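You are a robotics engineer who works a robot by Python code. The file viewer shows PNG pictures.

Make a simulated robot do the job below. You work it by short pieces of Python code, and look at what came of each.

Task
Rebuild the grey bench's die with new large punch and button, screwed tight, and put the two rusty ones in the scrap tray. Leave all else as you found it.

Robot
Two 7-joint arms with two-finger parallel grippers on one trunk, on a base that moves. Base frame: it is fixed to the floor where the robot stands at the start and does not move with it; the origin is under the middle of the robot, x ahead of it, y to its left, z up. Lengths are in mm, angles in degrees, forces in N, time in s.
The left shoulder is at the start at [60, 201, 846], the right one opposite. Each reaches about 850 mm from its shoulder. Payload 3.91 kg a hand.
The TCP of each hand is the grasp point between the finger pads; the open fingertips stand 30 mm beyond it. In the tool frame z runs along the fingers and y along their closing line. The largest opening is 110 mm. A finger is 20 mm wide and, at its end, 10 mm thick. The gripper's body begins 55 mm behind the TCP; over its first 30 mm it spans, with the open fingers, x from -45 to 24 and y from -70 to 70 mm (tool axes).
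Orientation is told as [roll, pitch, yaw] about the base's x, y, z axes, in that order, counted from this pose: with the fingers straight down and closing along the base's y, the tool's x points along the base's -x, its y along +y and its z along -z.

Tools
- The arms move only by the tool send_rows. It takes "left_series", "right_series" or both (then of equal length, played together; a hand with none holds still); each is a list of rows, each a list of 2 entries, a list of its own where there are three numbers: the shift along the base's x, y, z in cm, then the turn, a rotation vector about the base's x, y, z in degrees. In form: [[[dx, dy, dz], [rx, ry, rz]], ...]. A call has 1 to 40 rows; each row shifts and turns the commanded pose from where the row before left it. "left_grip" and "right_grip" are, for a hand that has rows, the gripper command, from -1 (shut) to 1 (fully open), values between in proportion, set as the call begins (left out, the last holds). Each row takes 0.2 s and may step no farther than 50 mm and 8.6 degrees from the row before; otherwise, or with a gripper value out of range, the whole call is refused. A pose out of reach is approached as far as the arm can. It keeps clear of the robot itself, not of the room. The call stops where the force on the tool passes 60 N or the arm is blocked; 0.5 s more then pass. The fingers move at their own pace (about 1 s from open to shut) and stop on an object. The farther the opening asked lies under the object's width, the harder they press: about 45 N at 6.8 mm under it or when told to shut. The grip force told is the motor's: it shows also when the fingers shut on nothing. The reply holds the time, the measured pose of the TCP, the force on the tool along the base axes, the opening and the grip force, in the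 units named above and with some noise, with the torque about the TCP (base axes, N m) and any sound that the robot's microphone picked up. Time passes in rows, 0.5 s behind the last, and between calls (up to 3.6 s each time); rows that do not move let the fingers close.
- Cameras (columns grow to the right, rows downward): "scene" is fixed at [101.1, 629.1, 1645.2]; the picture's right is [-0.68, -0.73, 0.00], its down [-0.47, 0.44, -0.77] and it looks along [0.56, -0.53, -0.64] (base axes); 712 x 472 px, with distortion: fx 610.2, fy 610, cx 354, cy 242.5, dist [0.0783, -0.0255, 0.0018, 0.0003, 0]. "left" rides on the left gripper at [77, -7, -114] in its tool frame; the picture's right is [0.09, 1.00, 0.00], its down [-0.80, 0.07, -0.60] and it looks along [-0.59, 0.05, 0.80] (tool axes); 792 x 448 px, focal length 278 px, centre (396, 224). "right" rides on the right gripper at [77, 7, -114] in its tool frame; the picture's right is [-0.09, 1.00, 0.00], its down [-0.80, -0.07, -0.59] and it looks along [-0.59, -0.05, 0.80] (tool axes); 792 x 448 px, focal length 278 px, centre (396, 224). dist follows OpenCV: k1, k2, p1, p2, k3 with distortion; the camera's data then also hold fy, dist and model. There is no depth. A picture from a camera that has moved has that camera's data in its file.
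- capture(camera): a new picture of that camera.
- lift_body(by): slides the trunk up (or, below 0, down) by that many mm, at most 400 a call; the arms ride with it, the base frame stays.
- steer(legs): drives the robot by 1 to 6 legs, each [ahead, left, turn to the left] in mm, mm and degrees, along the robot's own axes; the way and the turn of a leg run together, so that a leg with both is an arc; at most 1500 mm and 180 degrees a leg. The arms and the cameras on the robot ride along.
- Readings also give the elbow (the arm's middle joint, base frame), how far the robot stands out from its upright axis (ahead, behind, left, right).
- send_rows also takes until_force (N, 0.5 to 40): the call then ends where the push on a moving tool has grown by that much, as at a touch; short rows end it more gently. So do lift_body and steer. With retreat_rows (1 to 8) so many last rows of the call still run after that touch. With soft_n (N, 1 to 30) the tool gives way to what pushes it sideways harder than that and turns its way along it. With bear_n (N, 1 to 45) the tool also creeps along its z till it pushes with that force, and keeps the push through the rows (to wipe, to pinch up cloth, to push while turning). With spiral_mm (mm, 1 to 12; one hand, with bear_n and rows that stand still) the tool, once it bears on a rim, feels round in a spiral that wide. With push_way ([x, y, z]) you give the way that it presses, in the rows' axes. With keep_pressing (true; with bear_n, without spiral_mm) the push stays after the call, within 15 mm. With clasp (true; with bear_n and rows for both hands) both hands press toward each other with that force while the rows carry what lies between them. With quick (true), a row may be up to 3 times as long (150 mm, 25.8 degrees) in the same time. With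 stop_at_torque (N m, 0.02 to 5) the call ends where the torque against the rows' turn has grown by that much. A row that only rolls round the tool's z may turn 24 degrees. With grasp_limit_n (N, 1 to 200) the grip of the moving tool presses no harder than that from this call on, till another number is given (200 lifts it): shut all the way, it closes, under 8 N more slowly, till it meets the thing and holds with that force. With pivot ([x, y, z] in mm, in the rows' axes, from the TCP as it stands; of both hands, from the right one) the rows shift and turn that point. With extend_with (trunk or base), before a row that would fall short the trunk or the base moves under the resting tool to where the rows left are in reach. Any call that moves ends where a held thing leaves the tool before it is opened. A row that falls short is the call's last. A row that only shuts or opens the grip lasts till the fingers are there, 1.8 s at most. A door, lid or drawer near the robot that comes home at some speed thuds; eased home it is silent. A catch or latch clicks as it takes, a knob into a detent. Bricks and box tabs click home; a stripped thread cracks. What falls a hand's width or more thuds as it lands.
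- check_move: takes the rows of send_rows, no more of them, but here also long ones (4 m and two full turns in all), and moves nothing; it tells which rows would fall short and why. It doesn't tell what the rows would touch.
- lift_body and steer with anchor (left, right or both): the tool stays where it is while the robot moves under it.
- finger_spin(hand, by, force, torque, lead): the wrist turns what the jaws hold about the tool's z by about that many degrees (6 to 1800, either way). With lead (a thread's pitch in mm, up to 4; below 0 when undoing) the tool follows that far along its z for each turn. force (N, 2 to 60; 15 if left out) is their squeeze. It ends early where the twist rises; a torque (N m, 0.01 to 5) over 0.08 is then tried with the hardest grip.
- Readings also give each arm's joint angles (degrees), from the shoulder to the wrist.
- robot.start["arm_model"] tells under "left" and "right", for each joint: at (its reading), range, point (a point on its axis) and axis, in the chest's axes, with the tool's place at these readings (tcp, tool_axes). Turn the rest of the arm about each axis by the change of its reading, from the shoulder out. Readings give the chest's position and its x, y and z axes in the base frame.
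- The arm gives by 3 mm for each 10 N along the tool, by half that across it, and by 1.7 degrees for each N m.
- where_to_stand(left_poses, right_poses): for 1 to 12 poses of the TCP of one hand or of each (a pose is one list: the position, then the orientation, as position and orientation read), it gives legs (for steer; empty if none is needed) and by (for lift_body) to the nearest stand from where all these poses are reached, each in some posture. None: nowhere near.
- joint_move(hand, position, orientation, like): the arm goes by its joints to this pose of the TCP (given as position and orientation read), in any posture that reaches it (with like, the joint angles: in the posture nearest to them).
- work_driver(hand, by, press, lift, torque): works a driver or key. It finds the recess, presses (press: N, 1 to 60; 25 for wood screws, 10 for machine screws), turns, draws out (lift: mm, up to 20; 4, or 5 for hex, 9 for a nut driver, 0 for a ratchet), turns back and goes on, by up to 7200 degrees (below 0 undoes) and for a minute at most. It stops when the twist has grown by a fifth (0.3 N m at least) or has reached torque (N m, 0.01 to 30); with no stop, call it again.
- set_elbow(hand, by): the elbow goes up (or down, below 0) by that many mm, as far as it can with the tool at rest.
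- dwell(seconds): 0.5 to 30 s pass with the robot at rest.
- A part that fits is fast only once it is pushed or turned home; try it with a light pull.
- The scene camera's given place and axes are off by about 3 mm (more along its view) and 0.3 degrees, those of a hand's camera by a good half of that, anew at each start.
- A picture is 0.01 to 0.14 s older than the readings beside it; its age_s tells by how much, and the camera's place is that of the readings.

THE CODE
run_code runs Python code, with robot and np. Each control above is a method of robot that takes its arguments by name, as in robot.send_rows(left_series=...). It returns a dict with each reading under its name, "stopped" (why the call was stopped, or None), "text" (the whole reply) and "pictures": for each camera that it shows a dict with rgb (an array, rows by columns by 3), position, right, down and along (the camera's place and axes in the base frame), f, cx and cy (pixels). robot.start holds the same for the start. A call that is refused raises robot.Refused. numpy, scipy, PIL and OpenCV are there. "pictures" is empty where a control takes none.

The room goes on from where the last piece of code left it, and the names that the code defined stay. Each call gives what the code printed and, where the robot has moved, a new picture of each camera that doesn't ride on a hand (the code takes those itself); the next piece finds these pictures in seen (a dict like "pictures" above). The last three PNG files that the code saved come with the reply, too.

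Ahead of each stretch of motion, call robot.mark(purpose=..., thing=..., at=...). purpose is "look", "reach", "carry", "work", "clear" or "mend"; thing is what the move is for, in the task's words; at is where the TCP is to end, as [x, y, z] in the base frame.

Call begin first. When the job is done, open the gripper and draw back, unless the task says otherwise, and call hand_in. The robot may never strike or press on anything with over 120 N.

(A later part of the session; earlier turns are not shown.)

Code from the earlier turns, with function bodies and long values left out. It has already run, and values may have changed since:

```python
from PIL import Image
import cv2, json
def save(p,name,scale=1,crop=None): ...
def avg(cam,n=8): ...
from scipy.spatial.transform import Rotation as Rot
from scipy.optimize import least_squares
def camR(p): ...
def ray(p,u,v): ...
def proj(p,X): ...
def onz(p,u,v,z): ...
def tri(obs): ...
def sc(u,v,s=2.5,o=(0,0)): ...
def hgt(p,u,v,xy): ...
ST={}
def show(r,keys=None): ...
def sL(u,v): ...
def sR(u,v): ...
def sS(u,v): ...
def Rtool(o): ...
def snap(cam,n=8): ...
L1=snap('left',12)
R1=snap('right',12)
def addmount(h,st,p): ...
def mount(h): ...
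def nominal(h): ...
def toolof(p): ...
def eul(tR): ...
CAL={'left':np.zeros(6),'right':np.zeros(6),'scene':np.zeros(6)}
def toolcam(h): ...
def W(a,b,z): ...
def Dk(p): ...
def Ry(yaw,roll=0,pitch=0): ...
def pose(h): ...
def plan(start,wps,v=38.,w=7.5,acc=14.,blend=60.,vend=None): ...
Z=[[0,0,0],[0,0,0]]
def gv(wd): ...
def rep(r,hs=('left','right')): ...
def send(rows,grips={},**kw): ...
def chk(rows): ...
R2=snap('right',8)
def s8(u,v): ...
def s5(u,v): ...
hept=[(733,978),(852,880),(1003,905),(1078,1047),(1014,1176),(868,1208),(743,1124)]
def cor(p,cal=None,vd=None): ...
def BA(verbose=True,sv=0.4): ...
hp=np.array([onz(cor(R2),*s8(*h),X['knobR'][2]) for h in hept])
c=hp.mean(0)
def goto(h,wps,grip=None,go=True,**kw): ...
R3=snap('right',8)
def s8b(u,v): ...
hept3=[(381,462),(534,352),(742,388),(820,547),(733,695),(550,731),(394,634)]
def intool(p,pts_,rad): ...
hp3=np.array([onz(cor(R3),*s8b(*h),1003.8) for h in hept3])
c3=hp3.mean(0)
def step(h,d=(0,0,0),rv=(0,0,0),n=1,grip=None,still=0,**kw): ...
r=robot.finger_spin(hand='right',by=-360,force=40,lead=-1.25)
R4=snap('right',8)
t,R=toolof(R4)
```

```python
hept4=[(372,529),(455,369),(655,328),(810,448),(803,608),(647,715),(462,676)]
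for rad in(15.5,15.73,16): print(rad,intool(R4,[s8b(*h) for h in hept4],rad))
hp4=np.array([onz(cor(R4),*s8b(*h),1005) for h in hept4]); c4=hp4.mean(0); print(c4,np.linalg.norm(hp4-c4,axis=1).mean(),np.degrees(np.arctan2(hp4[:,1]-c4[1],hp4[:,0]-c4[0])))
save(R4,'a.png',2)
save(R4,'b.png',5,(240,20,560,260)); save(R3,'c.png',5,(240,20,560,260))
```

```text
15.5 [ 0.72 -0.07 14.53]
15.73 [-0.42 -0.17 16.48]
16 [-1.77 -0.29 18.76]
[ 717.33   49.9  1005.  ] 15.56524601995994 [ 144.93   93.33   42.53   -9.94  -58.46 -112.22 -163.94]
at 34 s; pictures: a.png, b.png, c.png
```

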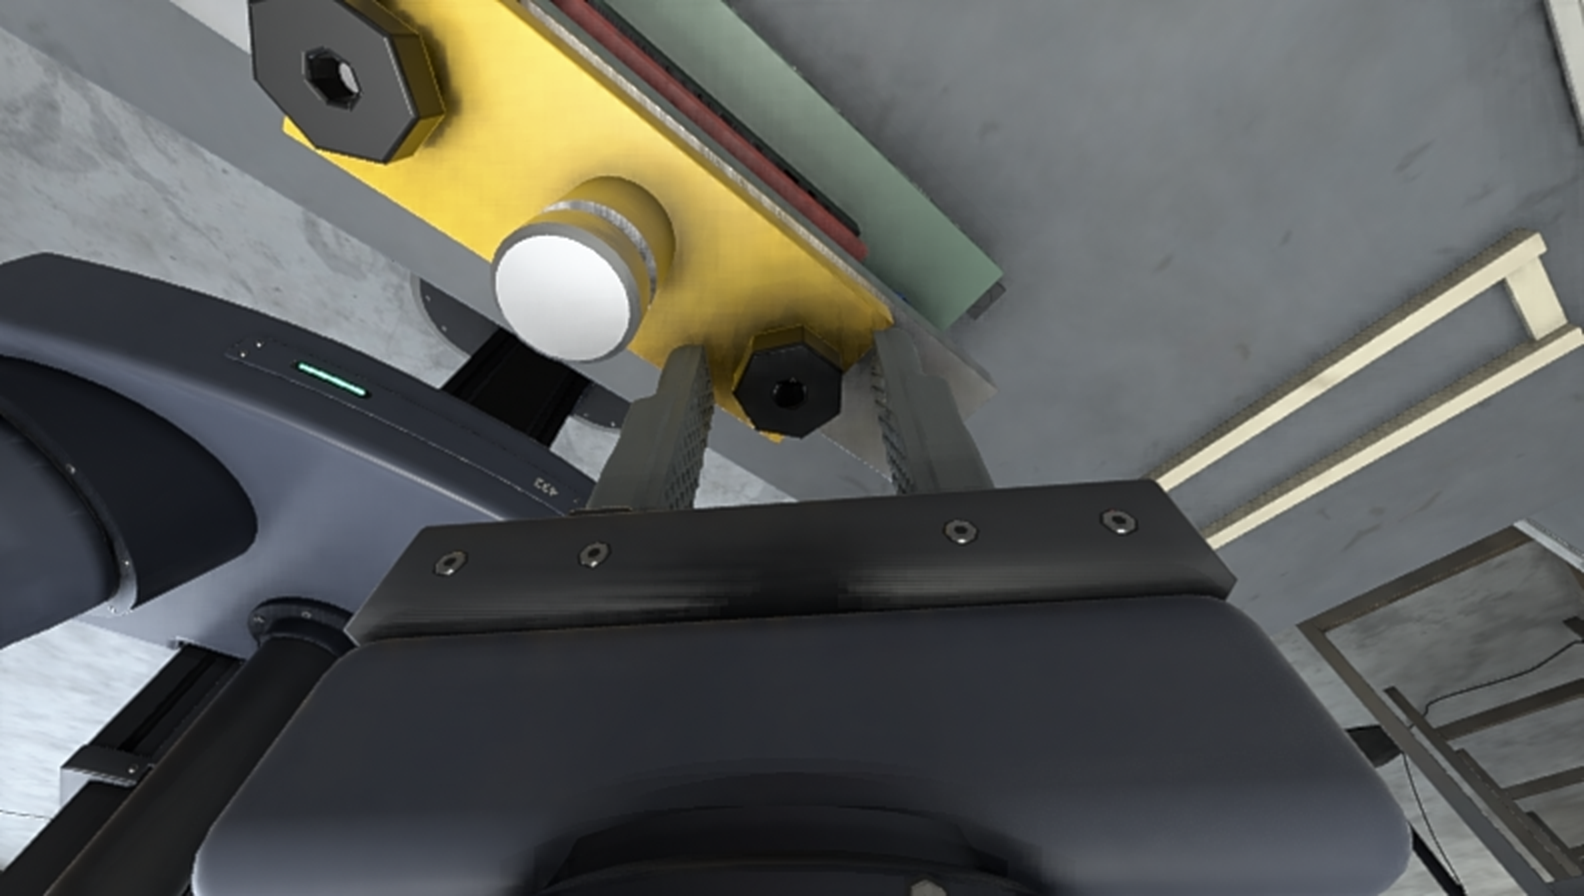

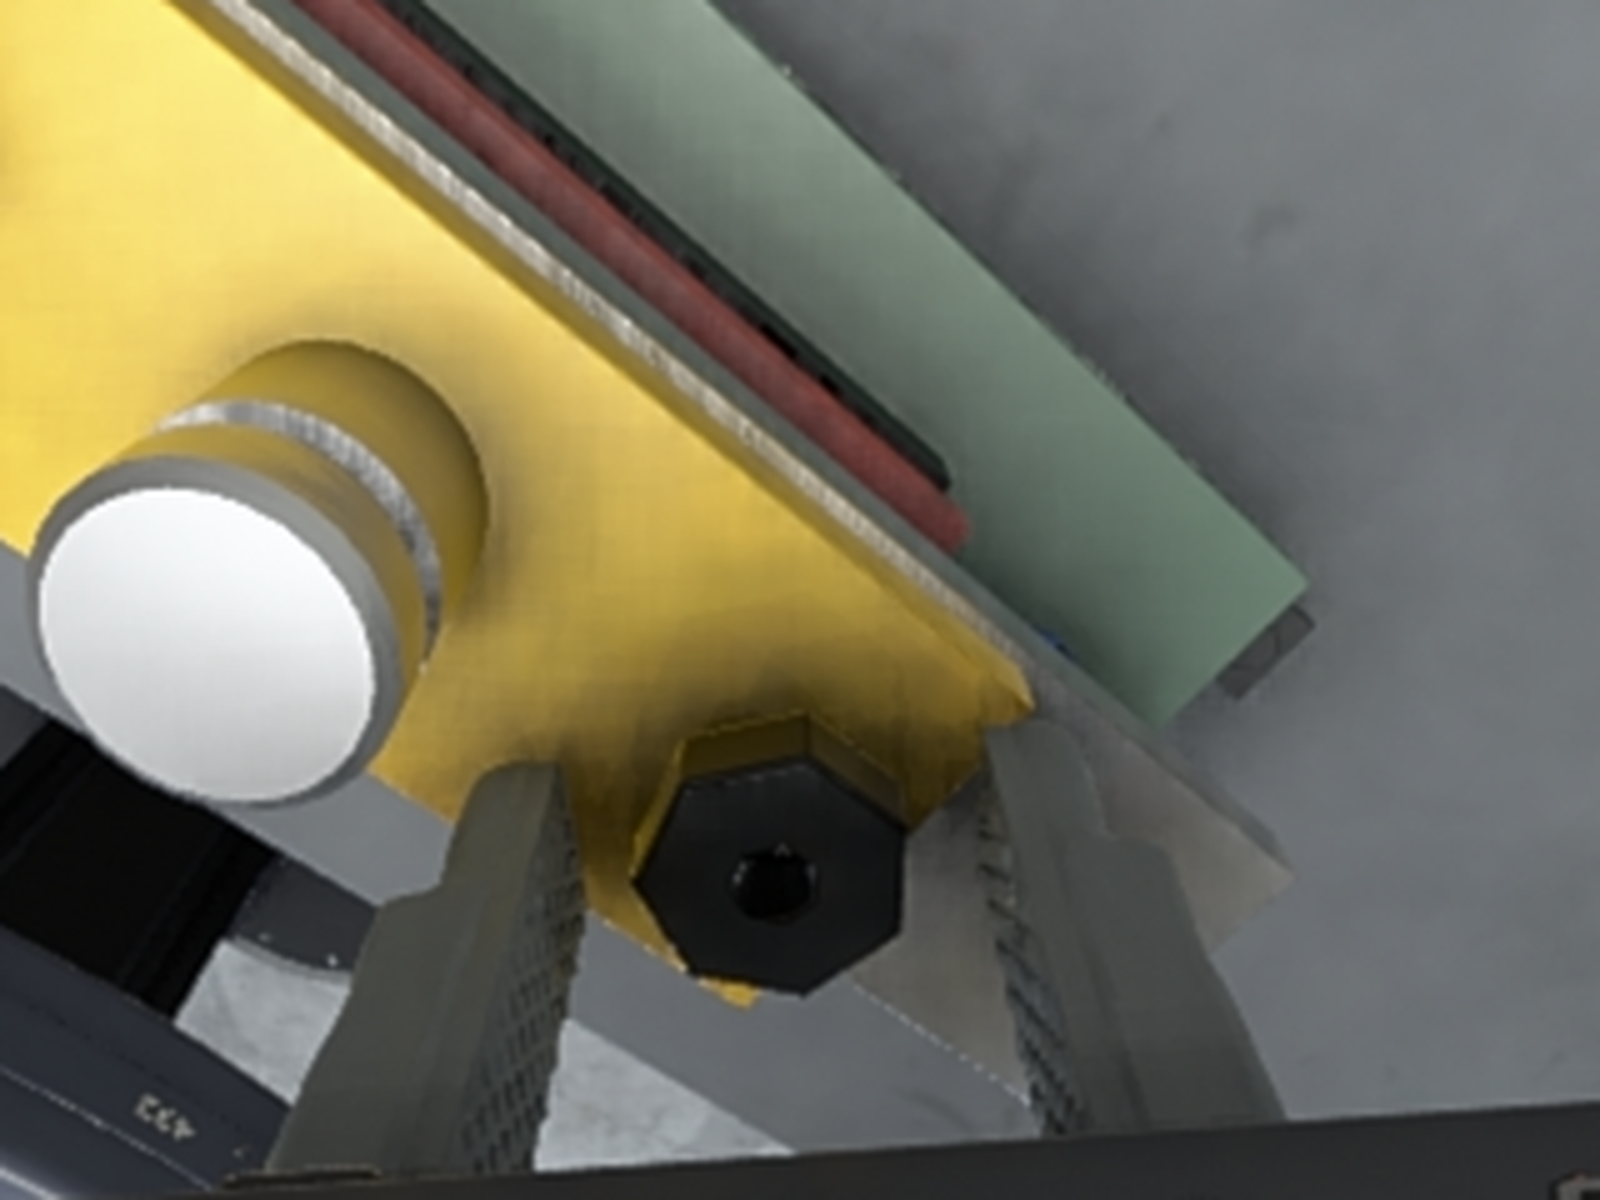

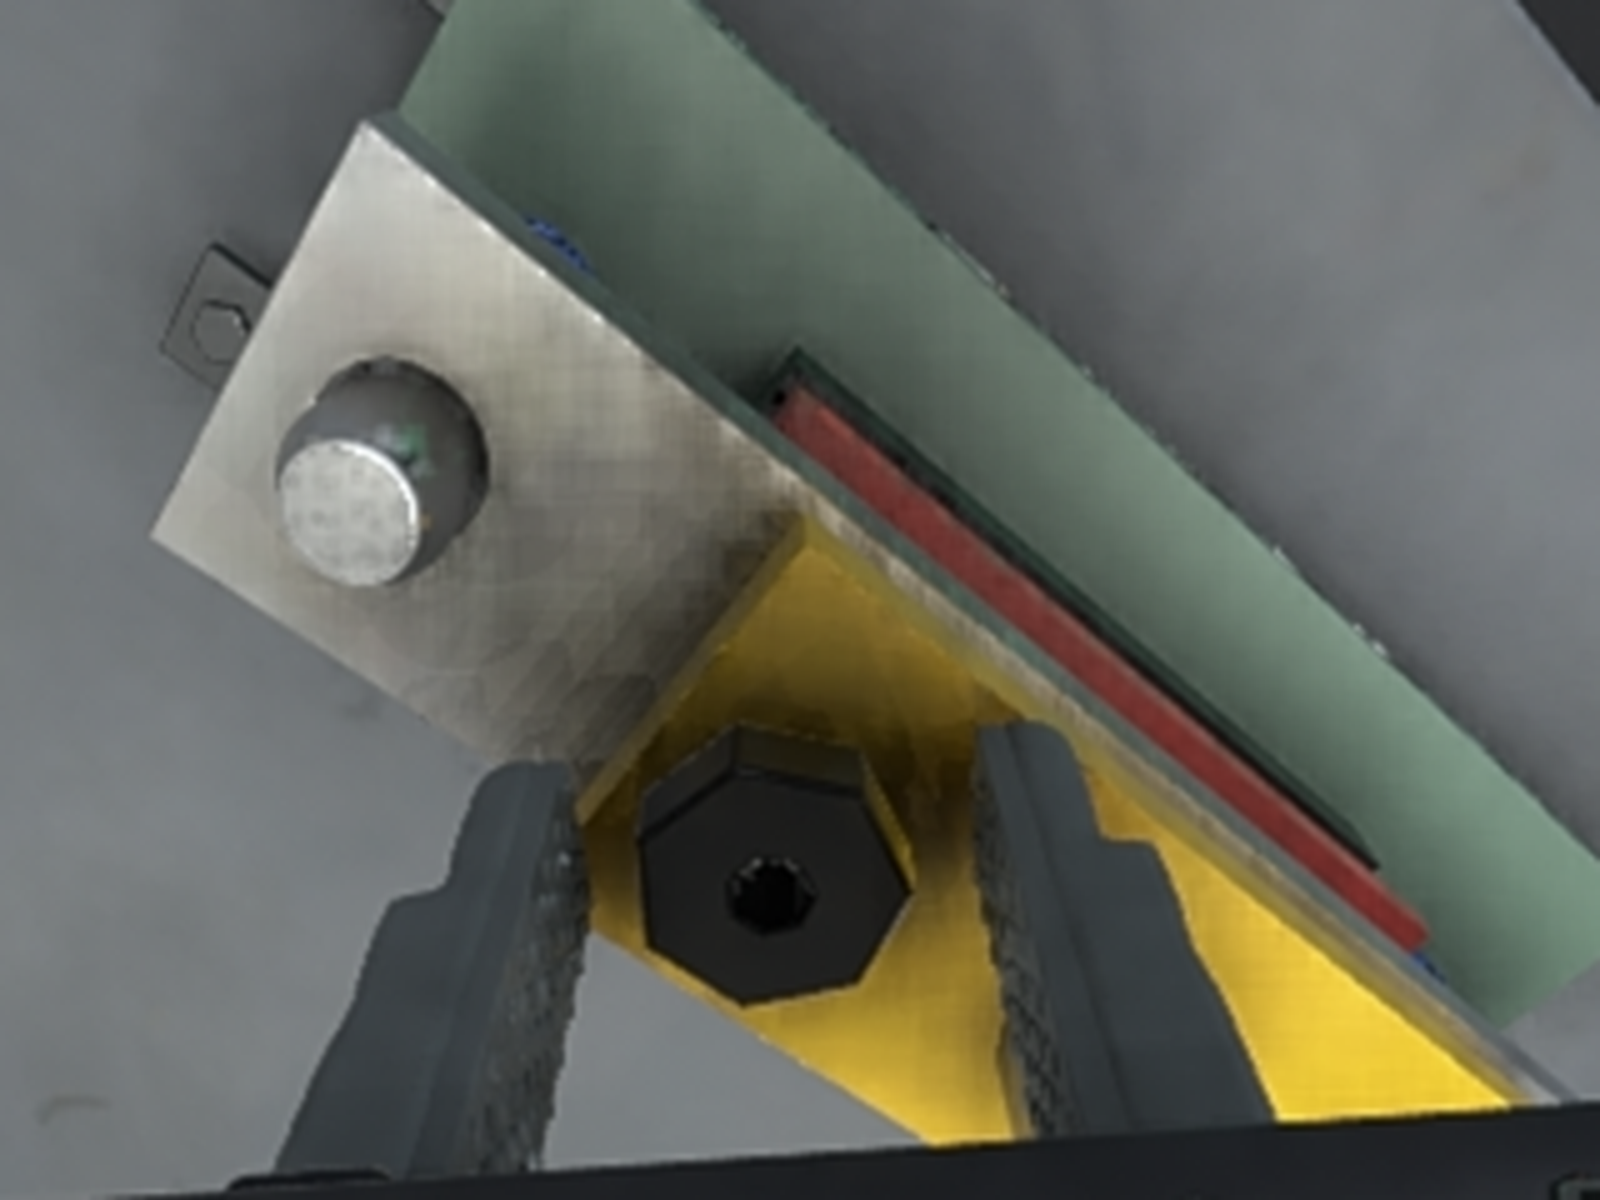

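```python
from scipy.ndimage import map_coordinates, gaussian_filter
def seg(a,b,step=2.5,m=1.5):
    a=np.array(a,float);b=np.array(b,float);L=np.linalg.norm(b-a); return a,b,L
def segpts(a,b,n,m=0.06):
    a=np.array(a,float);b=np.array(b,float); t=np.linspace(m,1-m,n)[:,None]; d=(b-a)/np.linalg.norm(b-a)
    return a+(b-a)*t,np.tile(d,(n,1))
def circpts(c,r,n=40,a0=0,a1=360):
    a=np.radians(np.linspace(a0,a1,n,endpoint=False)); 
    return np.array(c,float)+r*np.c_[np.cos(a),np.sin(a),0*a],np.c_[-np.sin(a),np.cos(a),0*a]
def polypts(vs,n,m=0.12,which=None):
    k=len(vs); o=[segpts(vs[i],vs[(i+1)%k],n[i] if hasattr(n,'__len__') else n,m) for i in (which if which is not None else range(k))]
    return np.vstack([x[0] for x in o]),np.vstack([x[1] for x in o])
def ngon(c,r,a0,k=7): a=np.radians(a0+np.arange(k)*360/k); return np.array(c,float)+r*np.c_[np.cos(a),np.sin(a),0*a]
def cat(*o): return np.vstack([x[0] for x in o]),np.vstack([x[1] for x in o])
def fingermask(p,w):
    q=cor(toolcam(p['cam'])); m=np.zeros((448,792),np.uint8)
    for s in(-1,1):
        for (z0,z1,th) in((2,31,10),(-55,3,15)):
            B=np.array([[x,s*(w/2+y),z] for x in(-10.5,10.5) for y in(-0.7,th) for z in(z0,z1)])
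            cv2.fillConvexPoly(m,cv2.convexHull(np.round(proj(q,B)-0.5).astype(np.int32)),1)
    body=np.array([[213,261],[580,237],[620,288],[710,410],[710,448],[95,448],[165,312],[185,262]]) if p['cam']=='right' else np.array([[185,232],[600,262],[640,318],[728,448],[55,448],[58,420],[143,285]])
    cv2.fillPoly(m,[body],1); return cv2.dilate(m,np.ones((3,3),np.uint8))
def findedges(p,uv,nr,s,mask=None,thr=4,gam=1.0,pol=0):
    if 'g' not in p: p['g']=np.dstack([gaussian_filter(p['flt'][...,k],0.5) for k in range(3)])
    t=np.arange(-s-1,s+1.01,0.25); xy=uv[:,None,:]+nr[:,None,:]*t[None,:,None]-0.5
    tg=np.c_[-nr[:,1],nr[:,0]]; pr=0
    for o in(-0.8,0,0.8):
        x2=xy+o*tg[:,None,:]
        pr=pr+np.dstack([map_coordinates(p['g'][...,k],[x2[...,1],x2[...,0]],order=3 if False else 1,mode='nearest') for k in range(3)])/3
    d=pr[:,4:]-pr[:,:-4]; g=np.linalg.norm(d,axis=2); tc=t[2:-2]
    if np.any(pol): g=g*(np.sign(d.sum(2))*np.reshape(pol,(-1,1))>=0)
    gw=g*np.exp(-0.5*(tc/(s*1.0))**2); i=np.clip(gw[:,2:-2].argmax(1)+2,2,len(tc)-3); k=np.arange(len(uv))
    off=np.zeros(len(uv))
    for j in k:
        a,b=max(0,i[j]-4),min(len(tc),i[j]+5); ww=np.maximum(g[j,a:b]-0.55*g[j,a:b].max(),0); off[j]=(ww*tc[a:b]).sum()/max(ww.sum(),1e-9)
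    ok=(g[k,i]>thr)&(uv[:,0]>3)&(uv[:,0]<p['rgb'].shape[1]-3)&(uv[:,1]>3)&(uv[:,1]<p['rgb'].shape[0]-3)
    if mask is not None:
        ii=np.clip(np.round(uv-0.5).astype(int),0,[791,447]); ok&=mask[ii[:,1],ii[:,0]]==0
    return uv+nr*off[:,None],ok
def efit(items,x0,prior=None,ss=(3,2,1.3,1.0),verbose=True):
    """items: list of (picture, fn(x)->(cam,P,T), mask)"""
    x=np.array(x0,float); x00=x.copy()
    for s in ss:
        dat=[]
        for p,fn,mask in items:
            q,P_,T=fn(x); uv=proj(q,P_); tg=proj(q,P_+0.2*T)-uv; tg/=np.linalg.norm(tg,axis=1)[:,None]; nr=np.c_[-tg[:,1],tg[:,0]]
            e,ok=findedges(p,uv,nr,s,mask); dat.append((e,nr,ok))
        def f(x):
            res=[]
            for (p,fn,mask),(e,nr,ok) in zip(items,dat):
                q,P_,T=fn(x); res.append((((proj(q,P_)-e)*nr).sum(1))[ok]/0.25)
            if prior is not None: res.append((x-x00)/np.array(prior))
            return np.concatenate(res)
        sol=least_squares(f,x,loss='cauchy',x_scale=1.0); x=sol.x
    try: sd=np.sqrt(np.diag(np.linalg.inv(sol.jac.T@sol.jac)))
    except: sd=None
    if verbose: print('efit n',[int(d[2].sum()) for d in dat],'med',round(float(np.median(np.abs(sol.fun))*0.25),3),'x',x,'sd',sd)
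    efit.dat=dat; return x
def overlay(p,q,P_,name,crop=None,scale=4,extra=None):
    crop=crop or (0,0,p['rgb'].shape[1],p['rgb'].shape[0])
    im=np.array(Image.fromarray(p['rgb']).crop(crop).resize((int((crop[2]-crop[0])*scale),int((crop[3]-crop[1])*scale)),Image.LANCZOS))
    for uv in proj(q,P_):
        if np.all(np.abs(uv)<5000): cv2.circle(im,(int((uv[0]-crop[0])*scale),int((uv[1]-crop[1])*scale)),2,(255,0,255),-1)
    Image.fromarray(im).save(name)
def moved(q,d):
    """camera shifted by d[:3] (world) and turned by d[3:6] deg (world) about the TCP"""
    q2=dict(q); R=camR(q); c=toolof(q)[0]; Rd=Rot.from_rotvec(np.radians(d[3:6])).as_matrix() if len(d)>3 else np.eye(3)
    q2['position']=c+Rd@(np.array(q['position'])-c)+d[:3]; q2['right'],q2['down'],q2['along']=R@Rd.T; return q2
def rect(cx,cy,yaw,a,b,z):
    u=np.array([np.cos(np.radians(yaw)),np.sin(np.radians(yaw)),0]); v=np.array([-u[1],u[0],0]); c=np.array([cx,cy,z])
    return [c-a*u-b*v,c+a*u-b*v,c+a*u+b*v,c-a*u+b*v]  # edges: 0 right end,1 back,2 left end,3 front
R2['w']=45.7;R3['w']=45.7;R4['w']=46.8
for p,pt in((R2,[s8(*h) for h in hept]),(R3,[s8b(*h) for h in hept3]),(R4,[s8b(*h) for h in hept4])):
    q=cor(toolcam('right')); c=intool(p,pt,15.73); P_=np.array([onz(q,u,v,c[2]) for u,v in pt])-c; a0=np.degrees(np.angle(np.mean(np.exp(7j*np.arctan2(P_[:,1],P_[:,0])))))/7
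    x=efit([(p,lambda x:(q,*polypts(ngon(x[:3],15.8,x[3]),10)),None)],np.r_[c,a0])
    overlay(p,q,polypts(ngon(x[:3],15.8,x[3]),10)[0],'k%d.png'%(c[2]*10),(340,120,450,230),9)
```

```text
efit n [70] med 0.066 x [-0.9  -2.1  65.33 -9.05] sd [0.14 0.04 0.33 0.46]
efit n [70] med 0.147 x [-0.25 -0.72 14.05 -8.51] sd [0.14 0.04 0.24 0.48]
efit n [70] med 0.12 x [ 0.25 -0.16 15.36 17.51] sd [0.15 0.03 0.25 0.45]
at 34 s; pictures: k665.png, k154.png, k164.png
```

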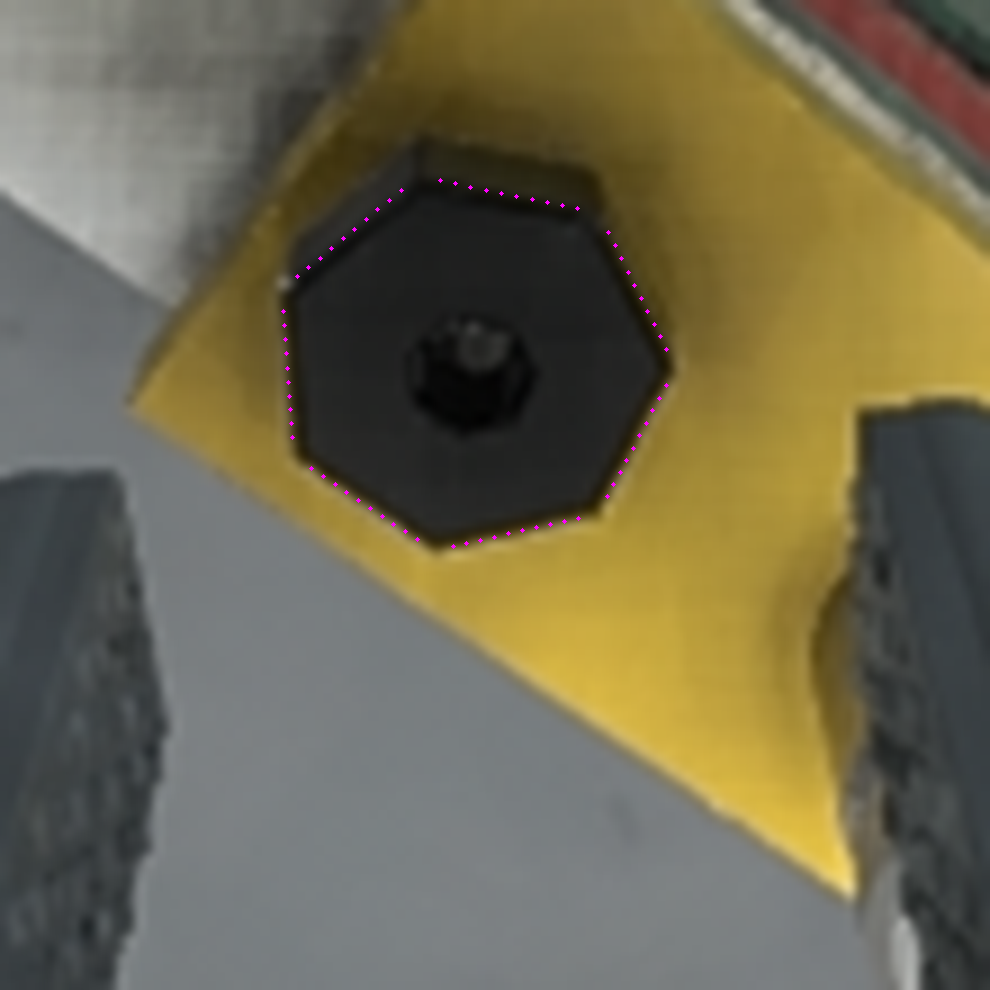

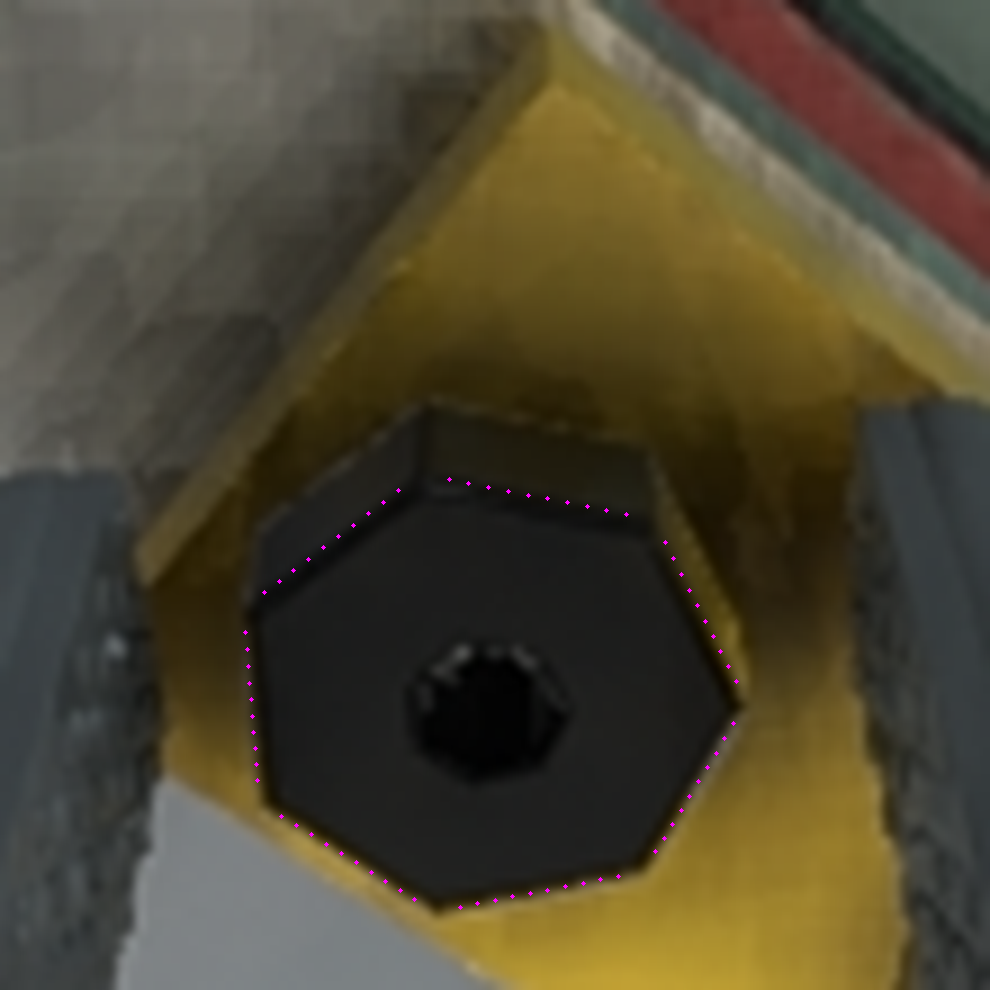

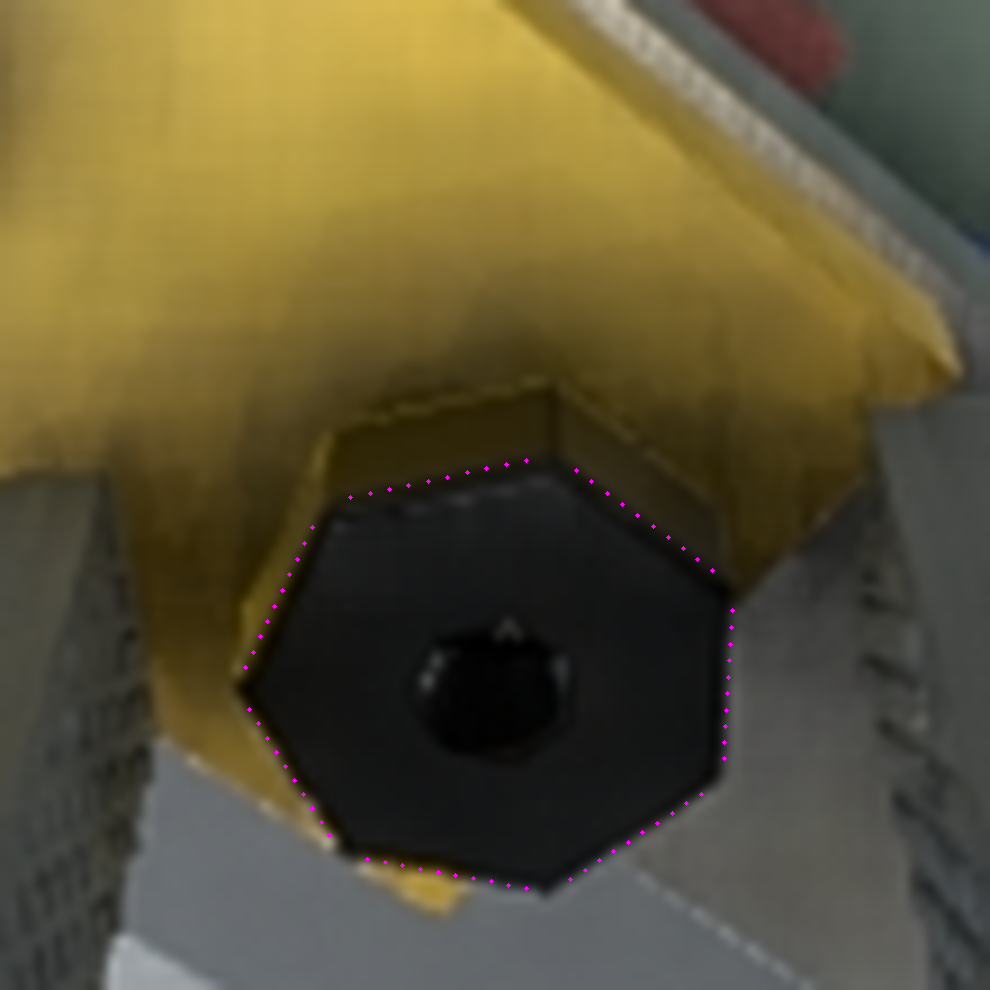

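```python
R1['w']=110;L1['w']=110
def visible(q,P_,boxes,cyls=()):
    o=np.array(q['position']); ok=np.ones(len(P_),bool)
    for (cx,cy,yaw,a,b,z0,z1) in boxes:
        Rm=Rot.from_euler('z',-yaw,degrees=True).as_matrix(); c=np.array([cx,cy,0])
        p=(P_-c)@Rm.T; d=(o-c)@Rm.T-p; lo=np.array([-a,-b,z0]); hi=np.array([a,b,z1])
        with np.errstate(divide='ignore',invalid='ignore'):
            t1=(lo-p)/d; t2=(hi-p)/d
        tn=np.minimum(t1,t2).max(1); tf=np.maximum(t1,t2).min(1)
        ok&=~((tn<tf)&(tf>0.002)&(tn<1)&(P_[:,2]<z1-0.5))
    return ok
G=dict(cx=700.0,cy=105.6,yaw=17.0,ba=55,bb=144.5,bz=876.4,hx=0,hy=0,hyaw=0,ha=27.6,hb=135,hz=959.9,yx=0,yy=0,yyaw=0,ya=28,yb=75,yz=983.7)
def dpt(g,a,b,z):
    c,s=np.cos(np.radians(g['yaw'])),np.sin(np.radians(g['yaw'])); return np.array([g['cx']+a*c-b*s,g['cy']+a*s+b*c,z])
def diemodel(g,parts='bhy'):
    o=[]
    if 'b' in parts: o.append(polypts(rect(g['cx'],g['cy'],g['yaw'],g['ba'],g['bb'],g['bz']),[22,56,22,56],0.03))
    if 'h' in parts: o.append(polypts(rect(g['cx']+g['hx'],g['cy']+g['hy'],g['yaw']+g['hyaw'],g['ha'],g['hb'],g['hz']),[16,56,16,56],0.03))
    if 'y' in parts: o.append(polypts(rect(g['cx']+g['yx'],g['cy']+g['yy'],g['yaw']+g['yyaw'],g['ya'],g['yb'],g['yz']),[16,40,16,40],0.03))
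    return cat(*o)
def occl(g,parts='hyksr'):
    b=[]; f=lambda a,b_,ra,rb,z0,z1:(*dpt(g,a,b_,0)[:2],g['yaw'],ra,rb,z0,z1)
    if 'h' in parts: b.append(f(0,0,30,137,945,g['hz']))
    if 'y' in parts: b.append(f(0,0,30,77,969,g['yz']))
    if 'k' in parts: b+=[f(0,58,17,17,984,1008),f(0,-58,17,17,984,1008)]
    if 's' in parts: b.append(f(0,0,15,15,984,1029))
    if 'r' in parts: b.append(f(0,0,30,77,876,919))
    for s in(-1,1): b+=[f(0,s*115,17,17,876,948),f(0,s*115,11,11,948,985)]
    return b
views=[L1,R1,R2,R3,R4]; keys=list(G)
def mk(i,p,vis):
    def fn(x):
        g=dict(zip(keys,x)); n=len(keys); cal={'left':x[n:n+6],'right':x[n+6:n+12]}
        q=moved(cor(p,cal),x[n+12+6*i:n+18+6*i]); P_,T=diemodel(g); return q,P_[vis],T[vis]
    return fn
items=[]
for i,p in enumerate(views):
    vis=visible(cor(p),diemodel(G)[0],occl(G)); items.append((p,mk(i,p,vis),fingermask(p,p['w'])))
x0=np.r_[list(G.values()),CAL['left'],CAL['right'],np.zeros(6*len(views))]
pr=np.r_[[3,3,1,2,2,3,.5,.5,.3,2,2,3,.7,.7,.5,2,2,3],[.5,.5,1,.1,.1,.1]*2,[0.9,0.9,0.9,.06,.06,.06]*len(views)]
x=efit(items,x0,pr,ss=(3,2.5,1.8,1.3,1.0),verbose=False); n=len(keys)
print({k:round(float(v),2) for k,v in zip(keys,x)}); print(x[n:n+12]); print(x[n+12:].reshape(-1,6))
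for i,nm in((2,'a'),(3,'b'),(4,'c')):
    q,P_,T=items[i][1](x); overlay(views[i],q,P_[efit.dat[i][2]],nm+'.png',(130,0,600,260),3.5)
xfit=x
```

```text
{'cx': 700.3, 'cy': 104.89, 'yaw': 17.21, 'ba': 55.08, 'bb': 145.4, 'bz': 875.63, 'hx': -0.11, 'hy': 0.04, 'hyaw': 0.01, 'ha': 27.86, 'hb': 135.44, 'hz': 959.88, 'yx': -0.12, 'yy': 0.24, 'yyaw': -0.07, 'ya': 28.14, 'yb': 75.36, 'yz': 983.84}
[-1.04  0.92  2.51  0.11  0.06  0.11  0.42  0.58 -3.53 -0.17 -0.08  0.13]
[[ 0.23 -0.58  0.09 -0.    0.02  0.  ]
 [-0.52  0.51  0.19 -0.   -0.05  0.02]
 [-0.41 -0.77 -0.32 -0.03  0.    0.02]
 [ 0.16  0.63 -0.5  -0.01 -0.   -0.05]
 [ 0.38  0.11  0.74 -0.01  0.01 -0.01]]
at 34 s; pictures: a.png, b.png, c.png
```

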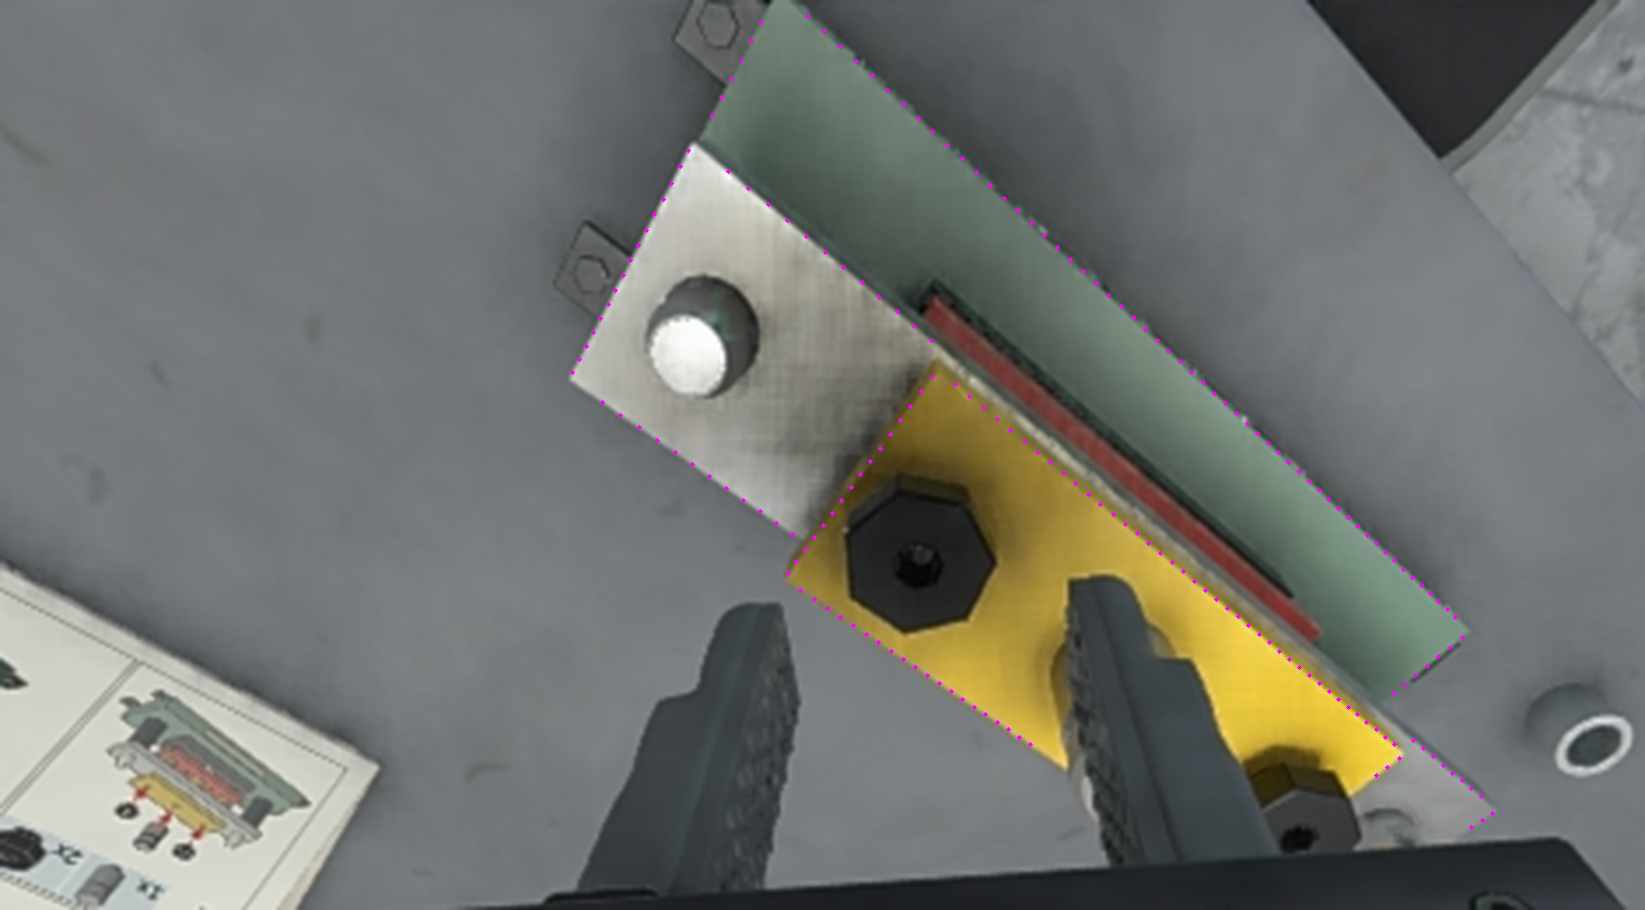

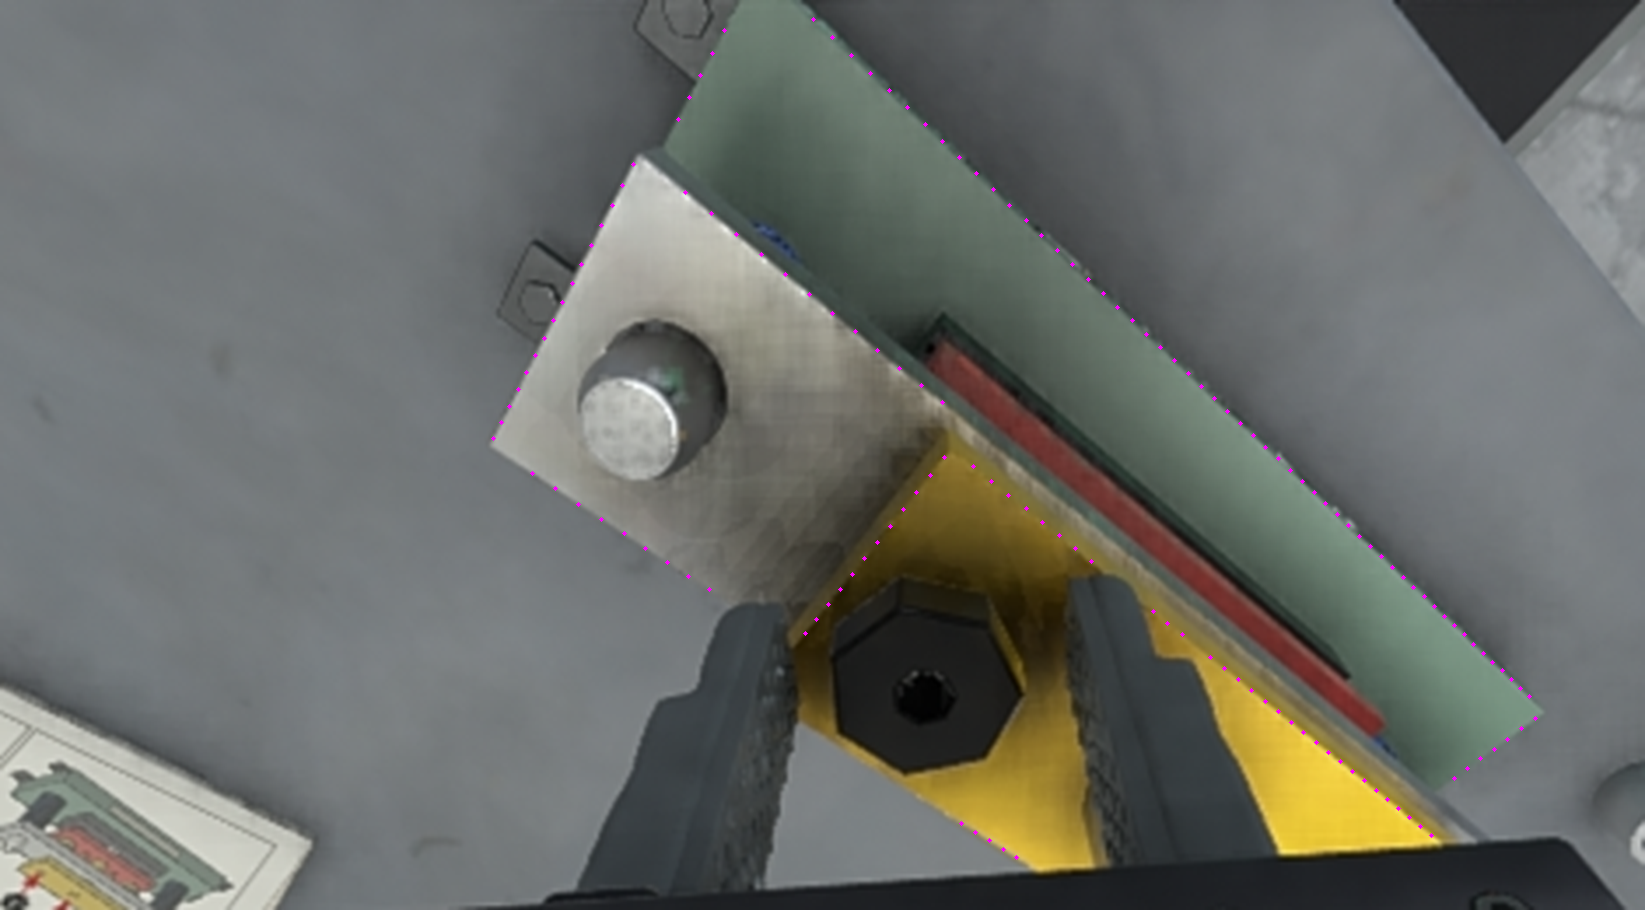

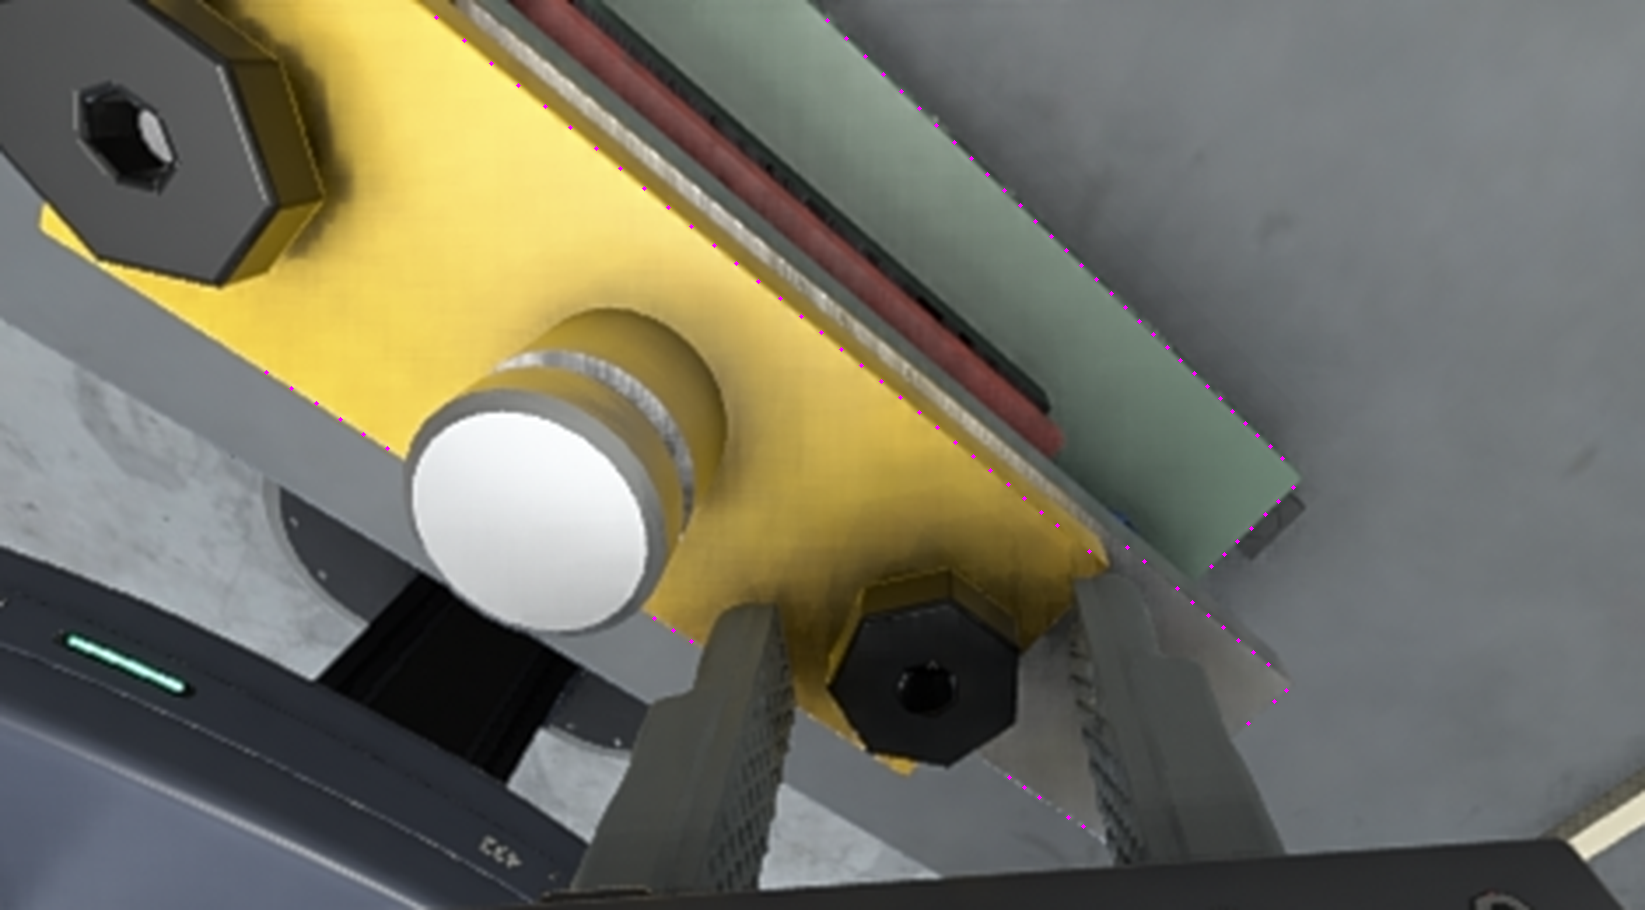

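```python
import datetime
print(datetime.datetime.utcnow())
G=dict(zip(keys,xfit)); DY=G['yaw']; D0=np.array([G['cx'],G['cy']])
U=np.array([np.cos(np.radians(DY)),np.sin(np.radians(DY)),0]); V=np.array([-U[1],U[0],0])
r=robot.finger_spin(hand='right',by=-1800,force=20,lead=-1.25); rep(r,['right'])
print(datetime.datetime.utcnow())
R5=snap('right',8); R5['w']=r['right_grip_width']; t,R=toolof(R5); print(t,eul(R)); save(R5,'a.png',5,(240,20,560,260))
```

```text
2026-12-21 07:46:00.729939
t 106.1 stopped: None ['fingers rolled: -900.0', 'strokes: 6']
  right pos [716.3, 49.0, 1024.5] die [  -1.26  -58.12 1024.5 ] ori [0.2, 0.6, -119.0] F(die) [ 0.01 -0.32 -0.4 ] T [0.0, -0.01, 0.0] w 47.4 g 0.0 
     j [14.1, 30.8, 50.6, 100.7, -41.4, 76.0, -172.7] elb [601.4, -234.1, 1301.5]
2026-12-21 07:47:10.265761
[ 715.94   48.91 1024.98] [   0.2     0.44 -118.96]
at 106 s; pictures: scene, a.png
```

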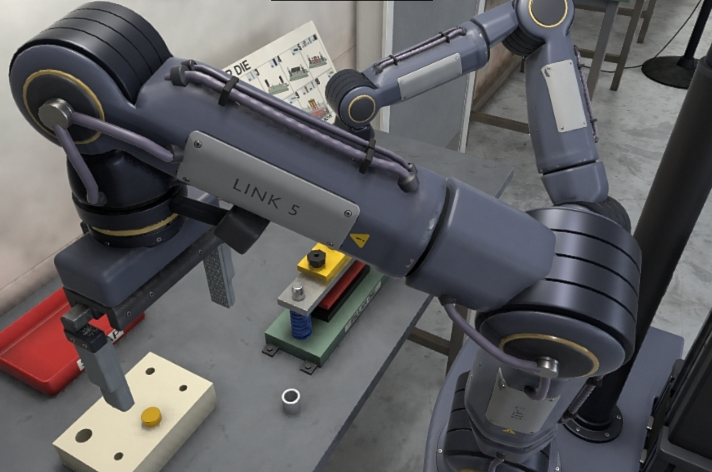

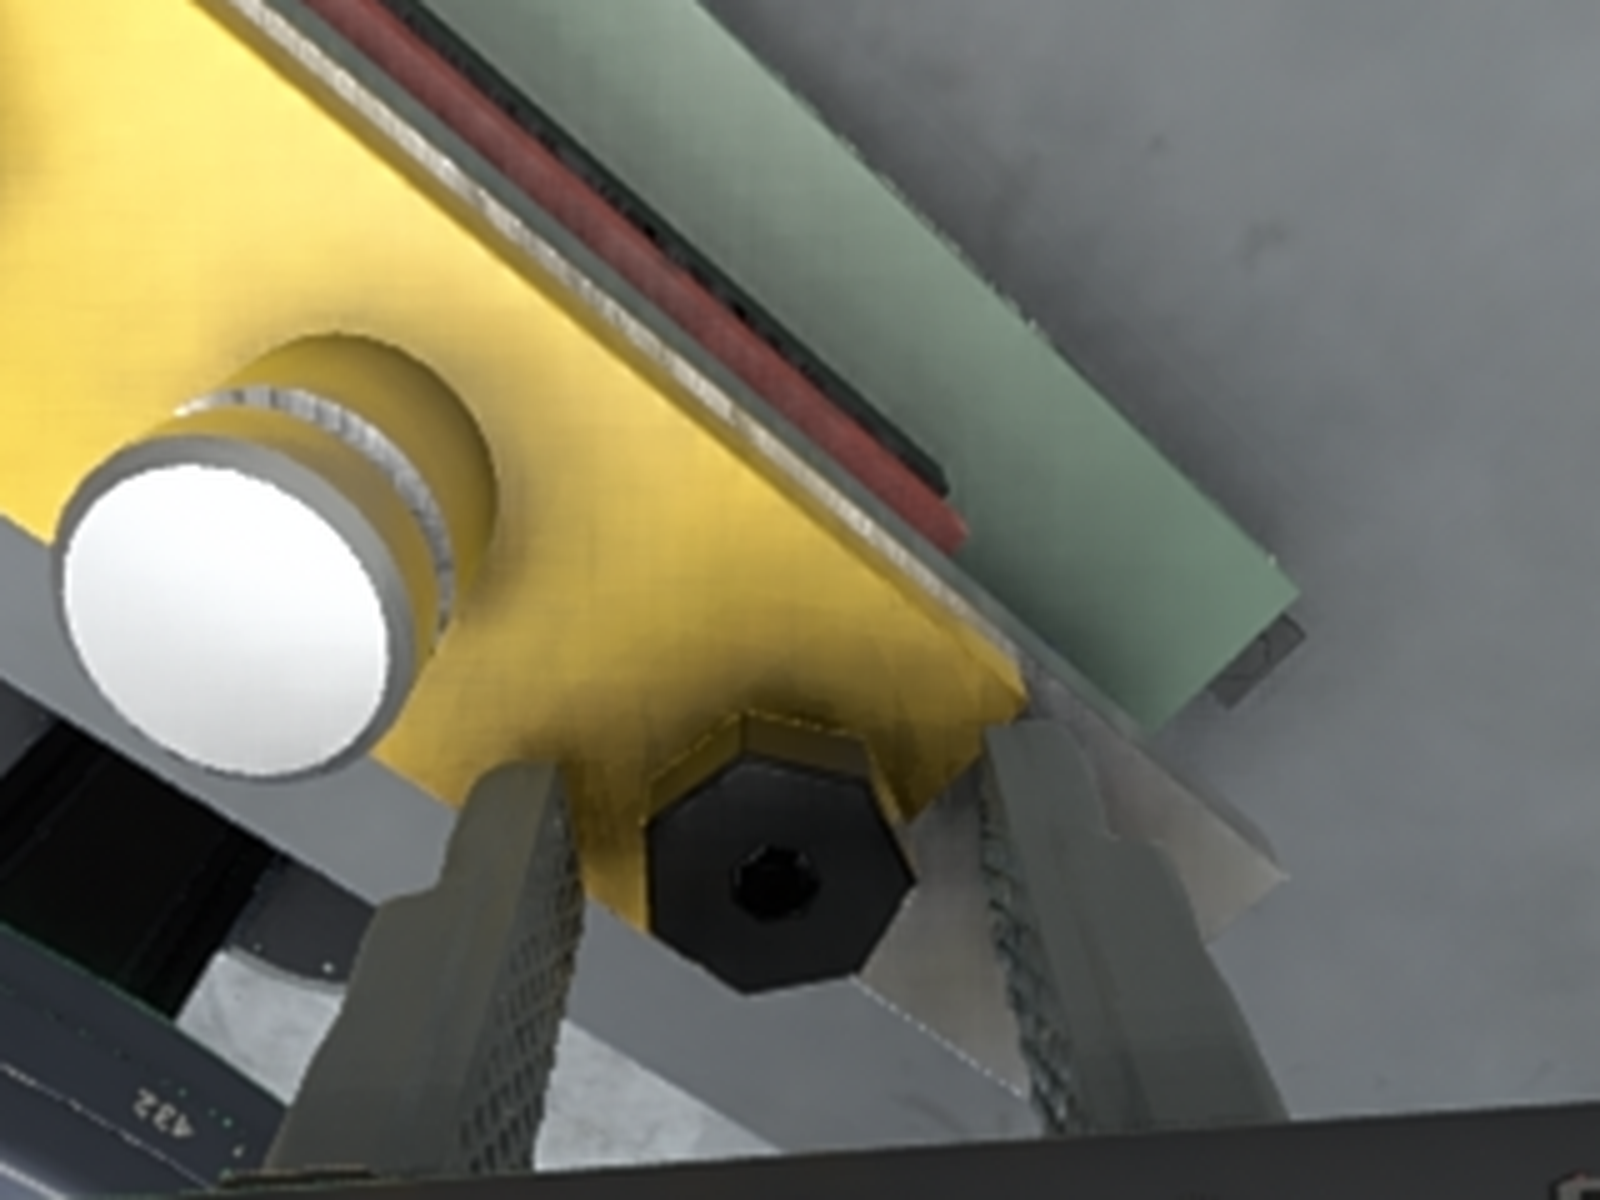

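```python
def knobfit(p,z0=15,rad=15.9,xy=(0,0),verbose=True,k=7):
    q=cor(toolcam(p['cam'])); best=None
    for a0 in np.arange(0,360/k,2.5):
        P_,T=polypts(ngon([xy[0],xy[1],z0],rad,a0,k),8); uv=proj(q,P_); tg=proj(q,P_+0.2*T)-uv; tg/=np.linalg.norm(tg,axis=1)[:,None]; nr=np.c_[-tg[:,1],tg[:,0]]
        e,ok=findedges(p,uv,nr,3.0); d=((e-uv)*nr).sum(1).reshape(k,8); sc_=np.abs(d-np.median(d,1,keepdims=True)).clip(0,1).mean()
        if best is None or sc_<best[0]: best=(sc_,a0)
    return efit([(p,lambda x:(q,*polypts(ngon(x[:3],rad,x[3],k),10)),None)],[xy[0],xy[1],z0,best[1]],verbose=verbose)
print(knobfit(R5))
def Fd(r,h): F=np.array(r[h+'_contact_force']); return np.array([F@U,F@V,F[2]])
def rollrows(deg,d=(0,0,0)):
    n=int(np.ceil(abs(deg)/23.9))
    return [[(np.array(d,float)/10/n).round(5).tolist(),[0,0,deg/n]]]*n
def rollrows_t(h,deg,d=(0,0,0)):
    # roll about the tool's own z (deg>0: anticlockwise seen from above)
    ax=-pose(h)[1][:,2]; n=int(np.ceil(abs(deg)/23.9))
    return [[(np.array(d,float)/10/n).round(5).tolist(),(ax*deg/n).round(5).tolist()]]*n
def line(r,h):
    ST.update({k:v for k,v in r.items() if k!='pictures'})
    print(' t',r['t'],r['stopped'],'die',Dk(r[h+'_position']),'ori',r[h+'_orientation'],'F',Fd(r,h),'T',r[h+'_ft_torque'],'w',r[h+'_grip_width'],'g',r[h+'_grasp_force'],'j7',r[h+'_joint angles'][6],[l for l in r['text'].split('\n') if any(s in l for s in('sound','heard','short','click','crack','thud'))])
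def do(h,rows,wd=None,**kw):
    a={h+'_series':rows}
    if wd is not None: a[h+'_grip']=gv(wd)
    r=robot.send_rows(**a,**kw); line(r,h); return r
rows=rollrows(-334.29); chk({'right':rows+rollrows(308.57)})
```

```text
efit n [70] med 0.144 x [-0.17 -0.26 16.27 44.03] sd [0.15 0.04 0.25 0.44]
[-0.17 -0.26 16.27 44.03]
27 rows: every row is in reach
at 106 s; pictures: scene
```

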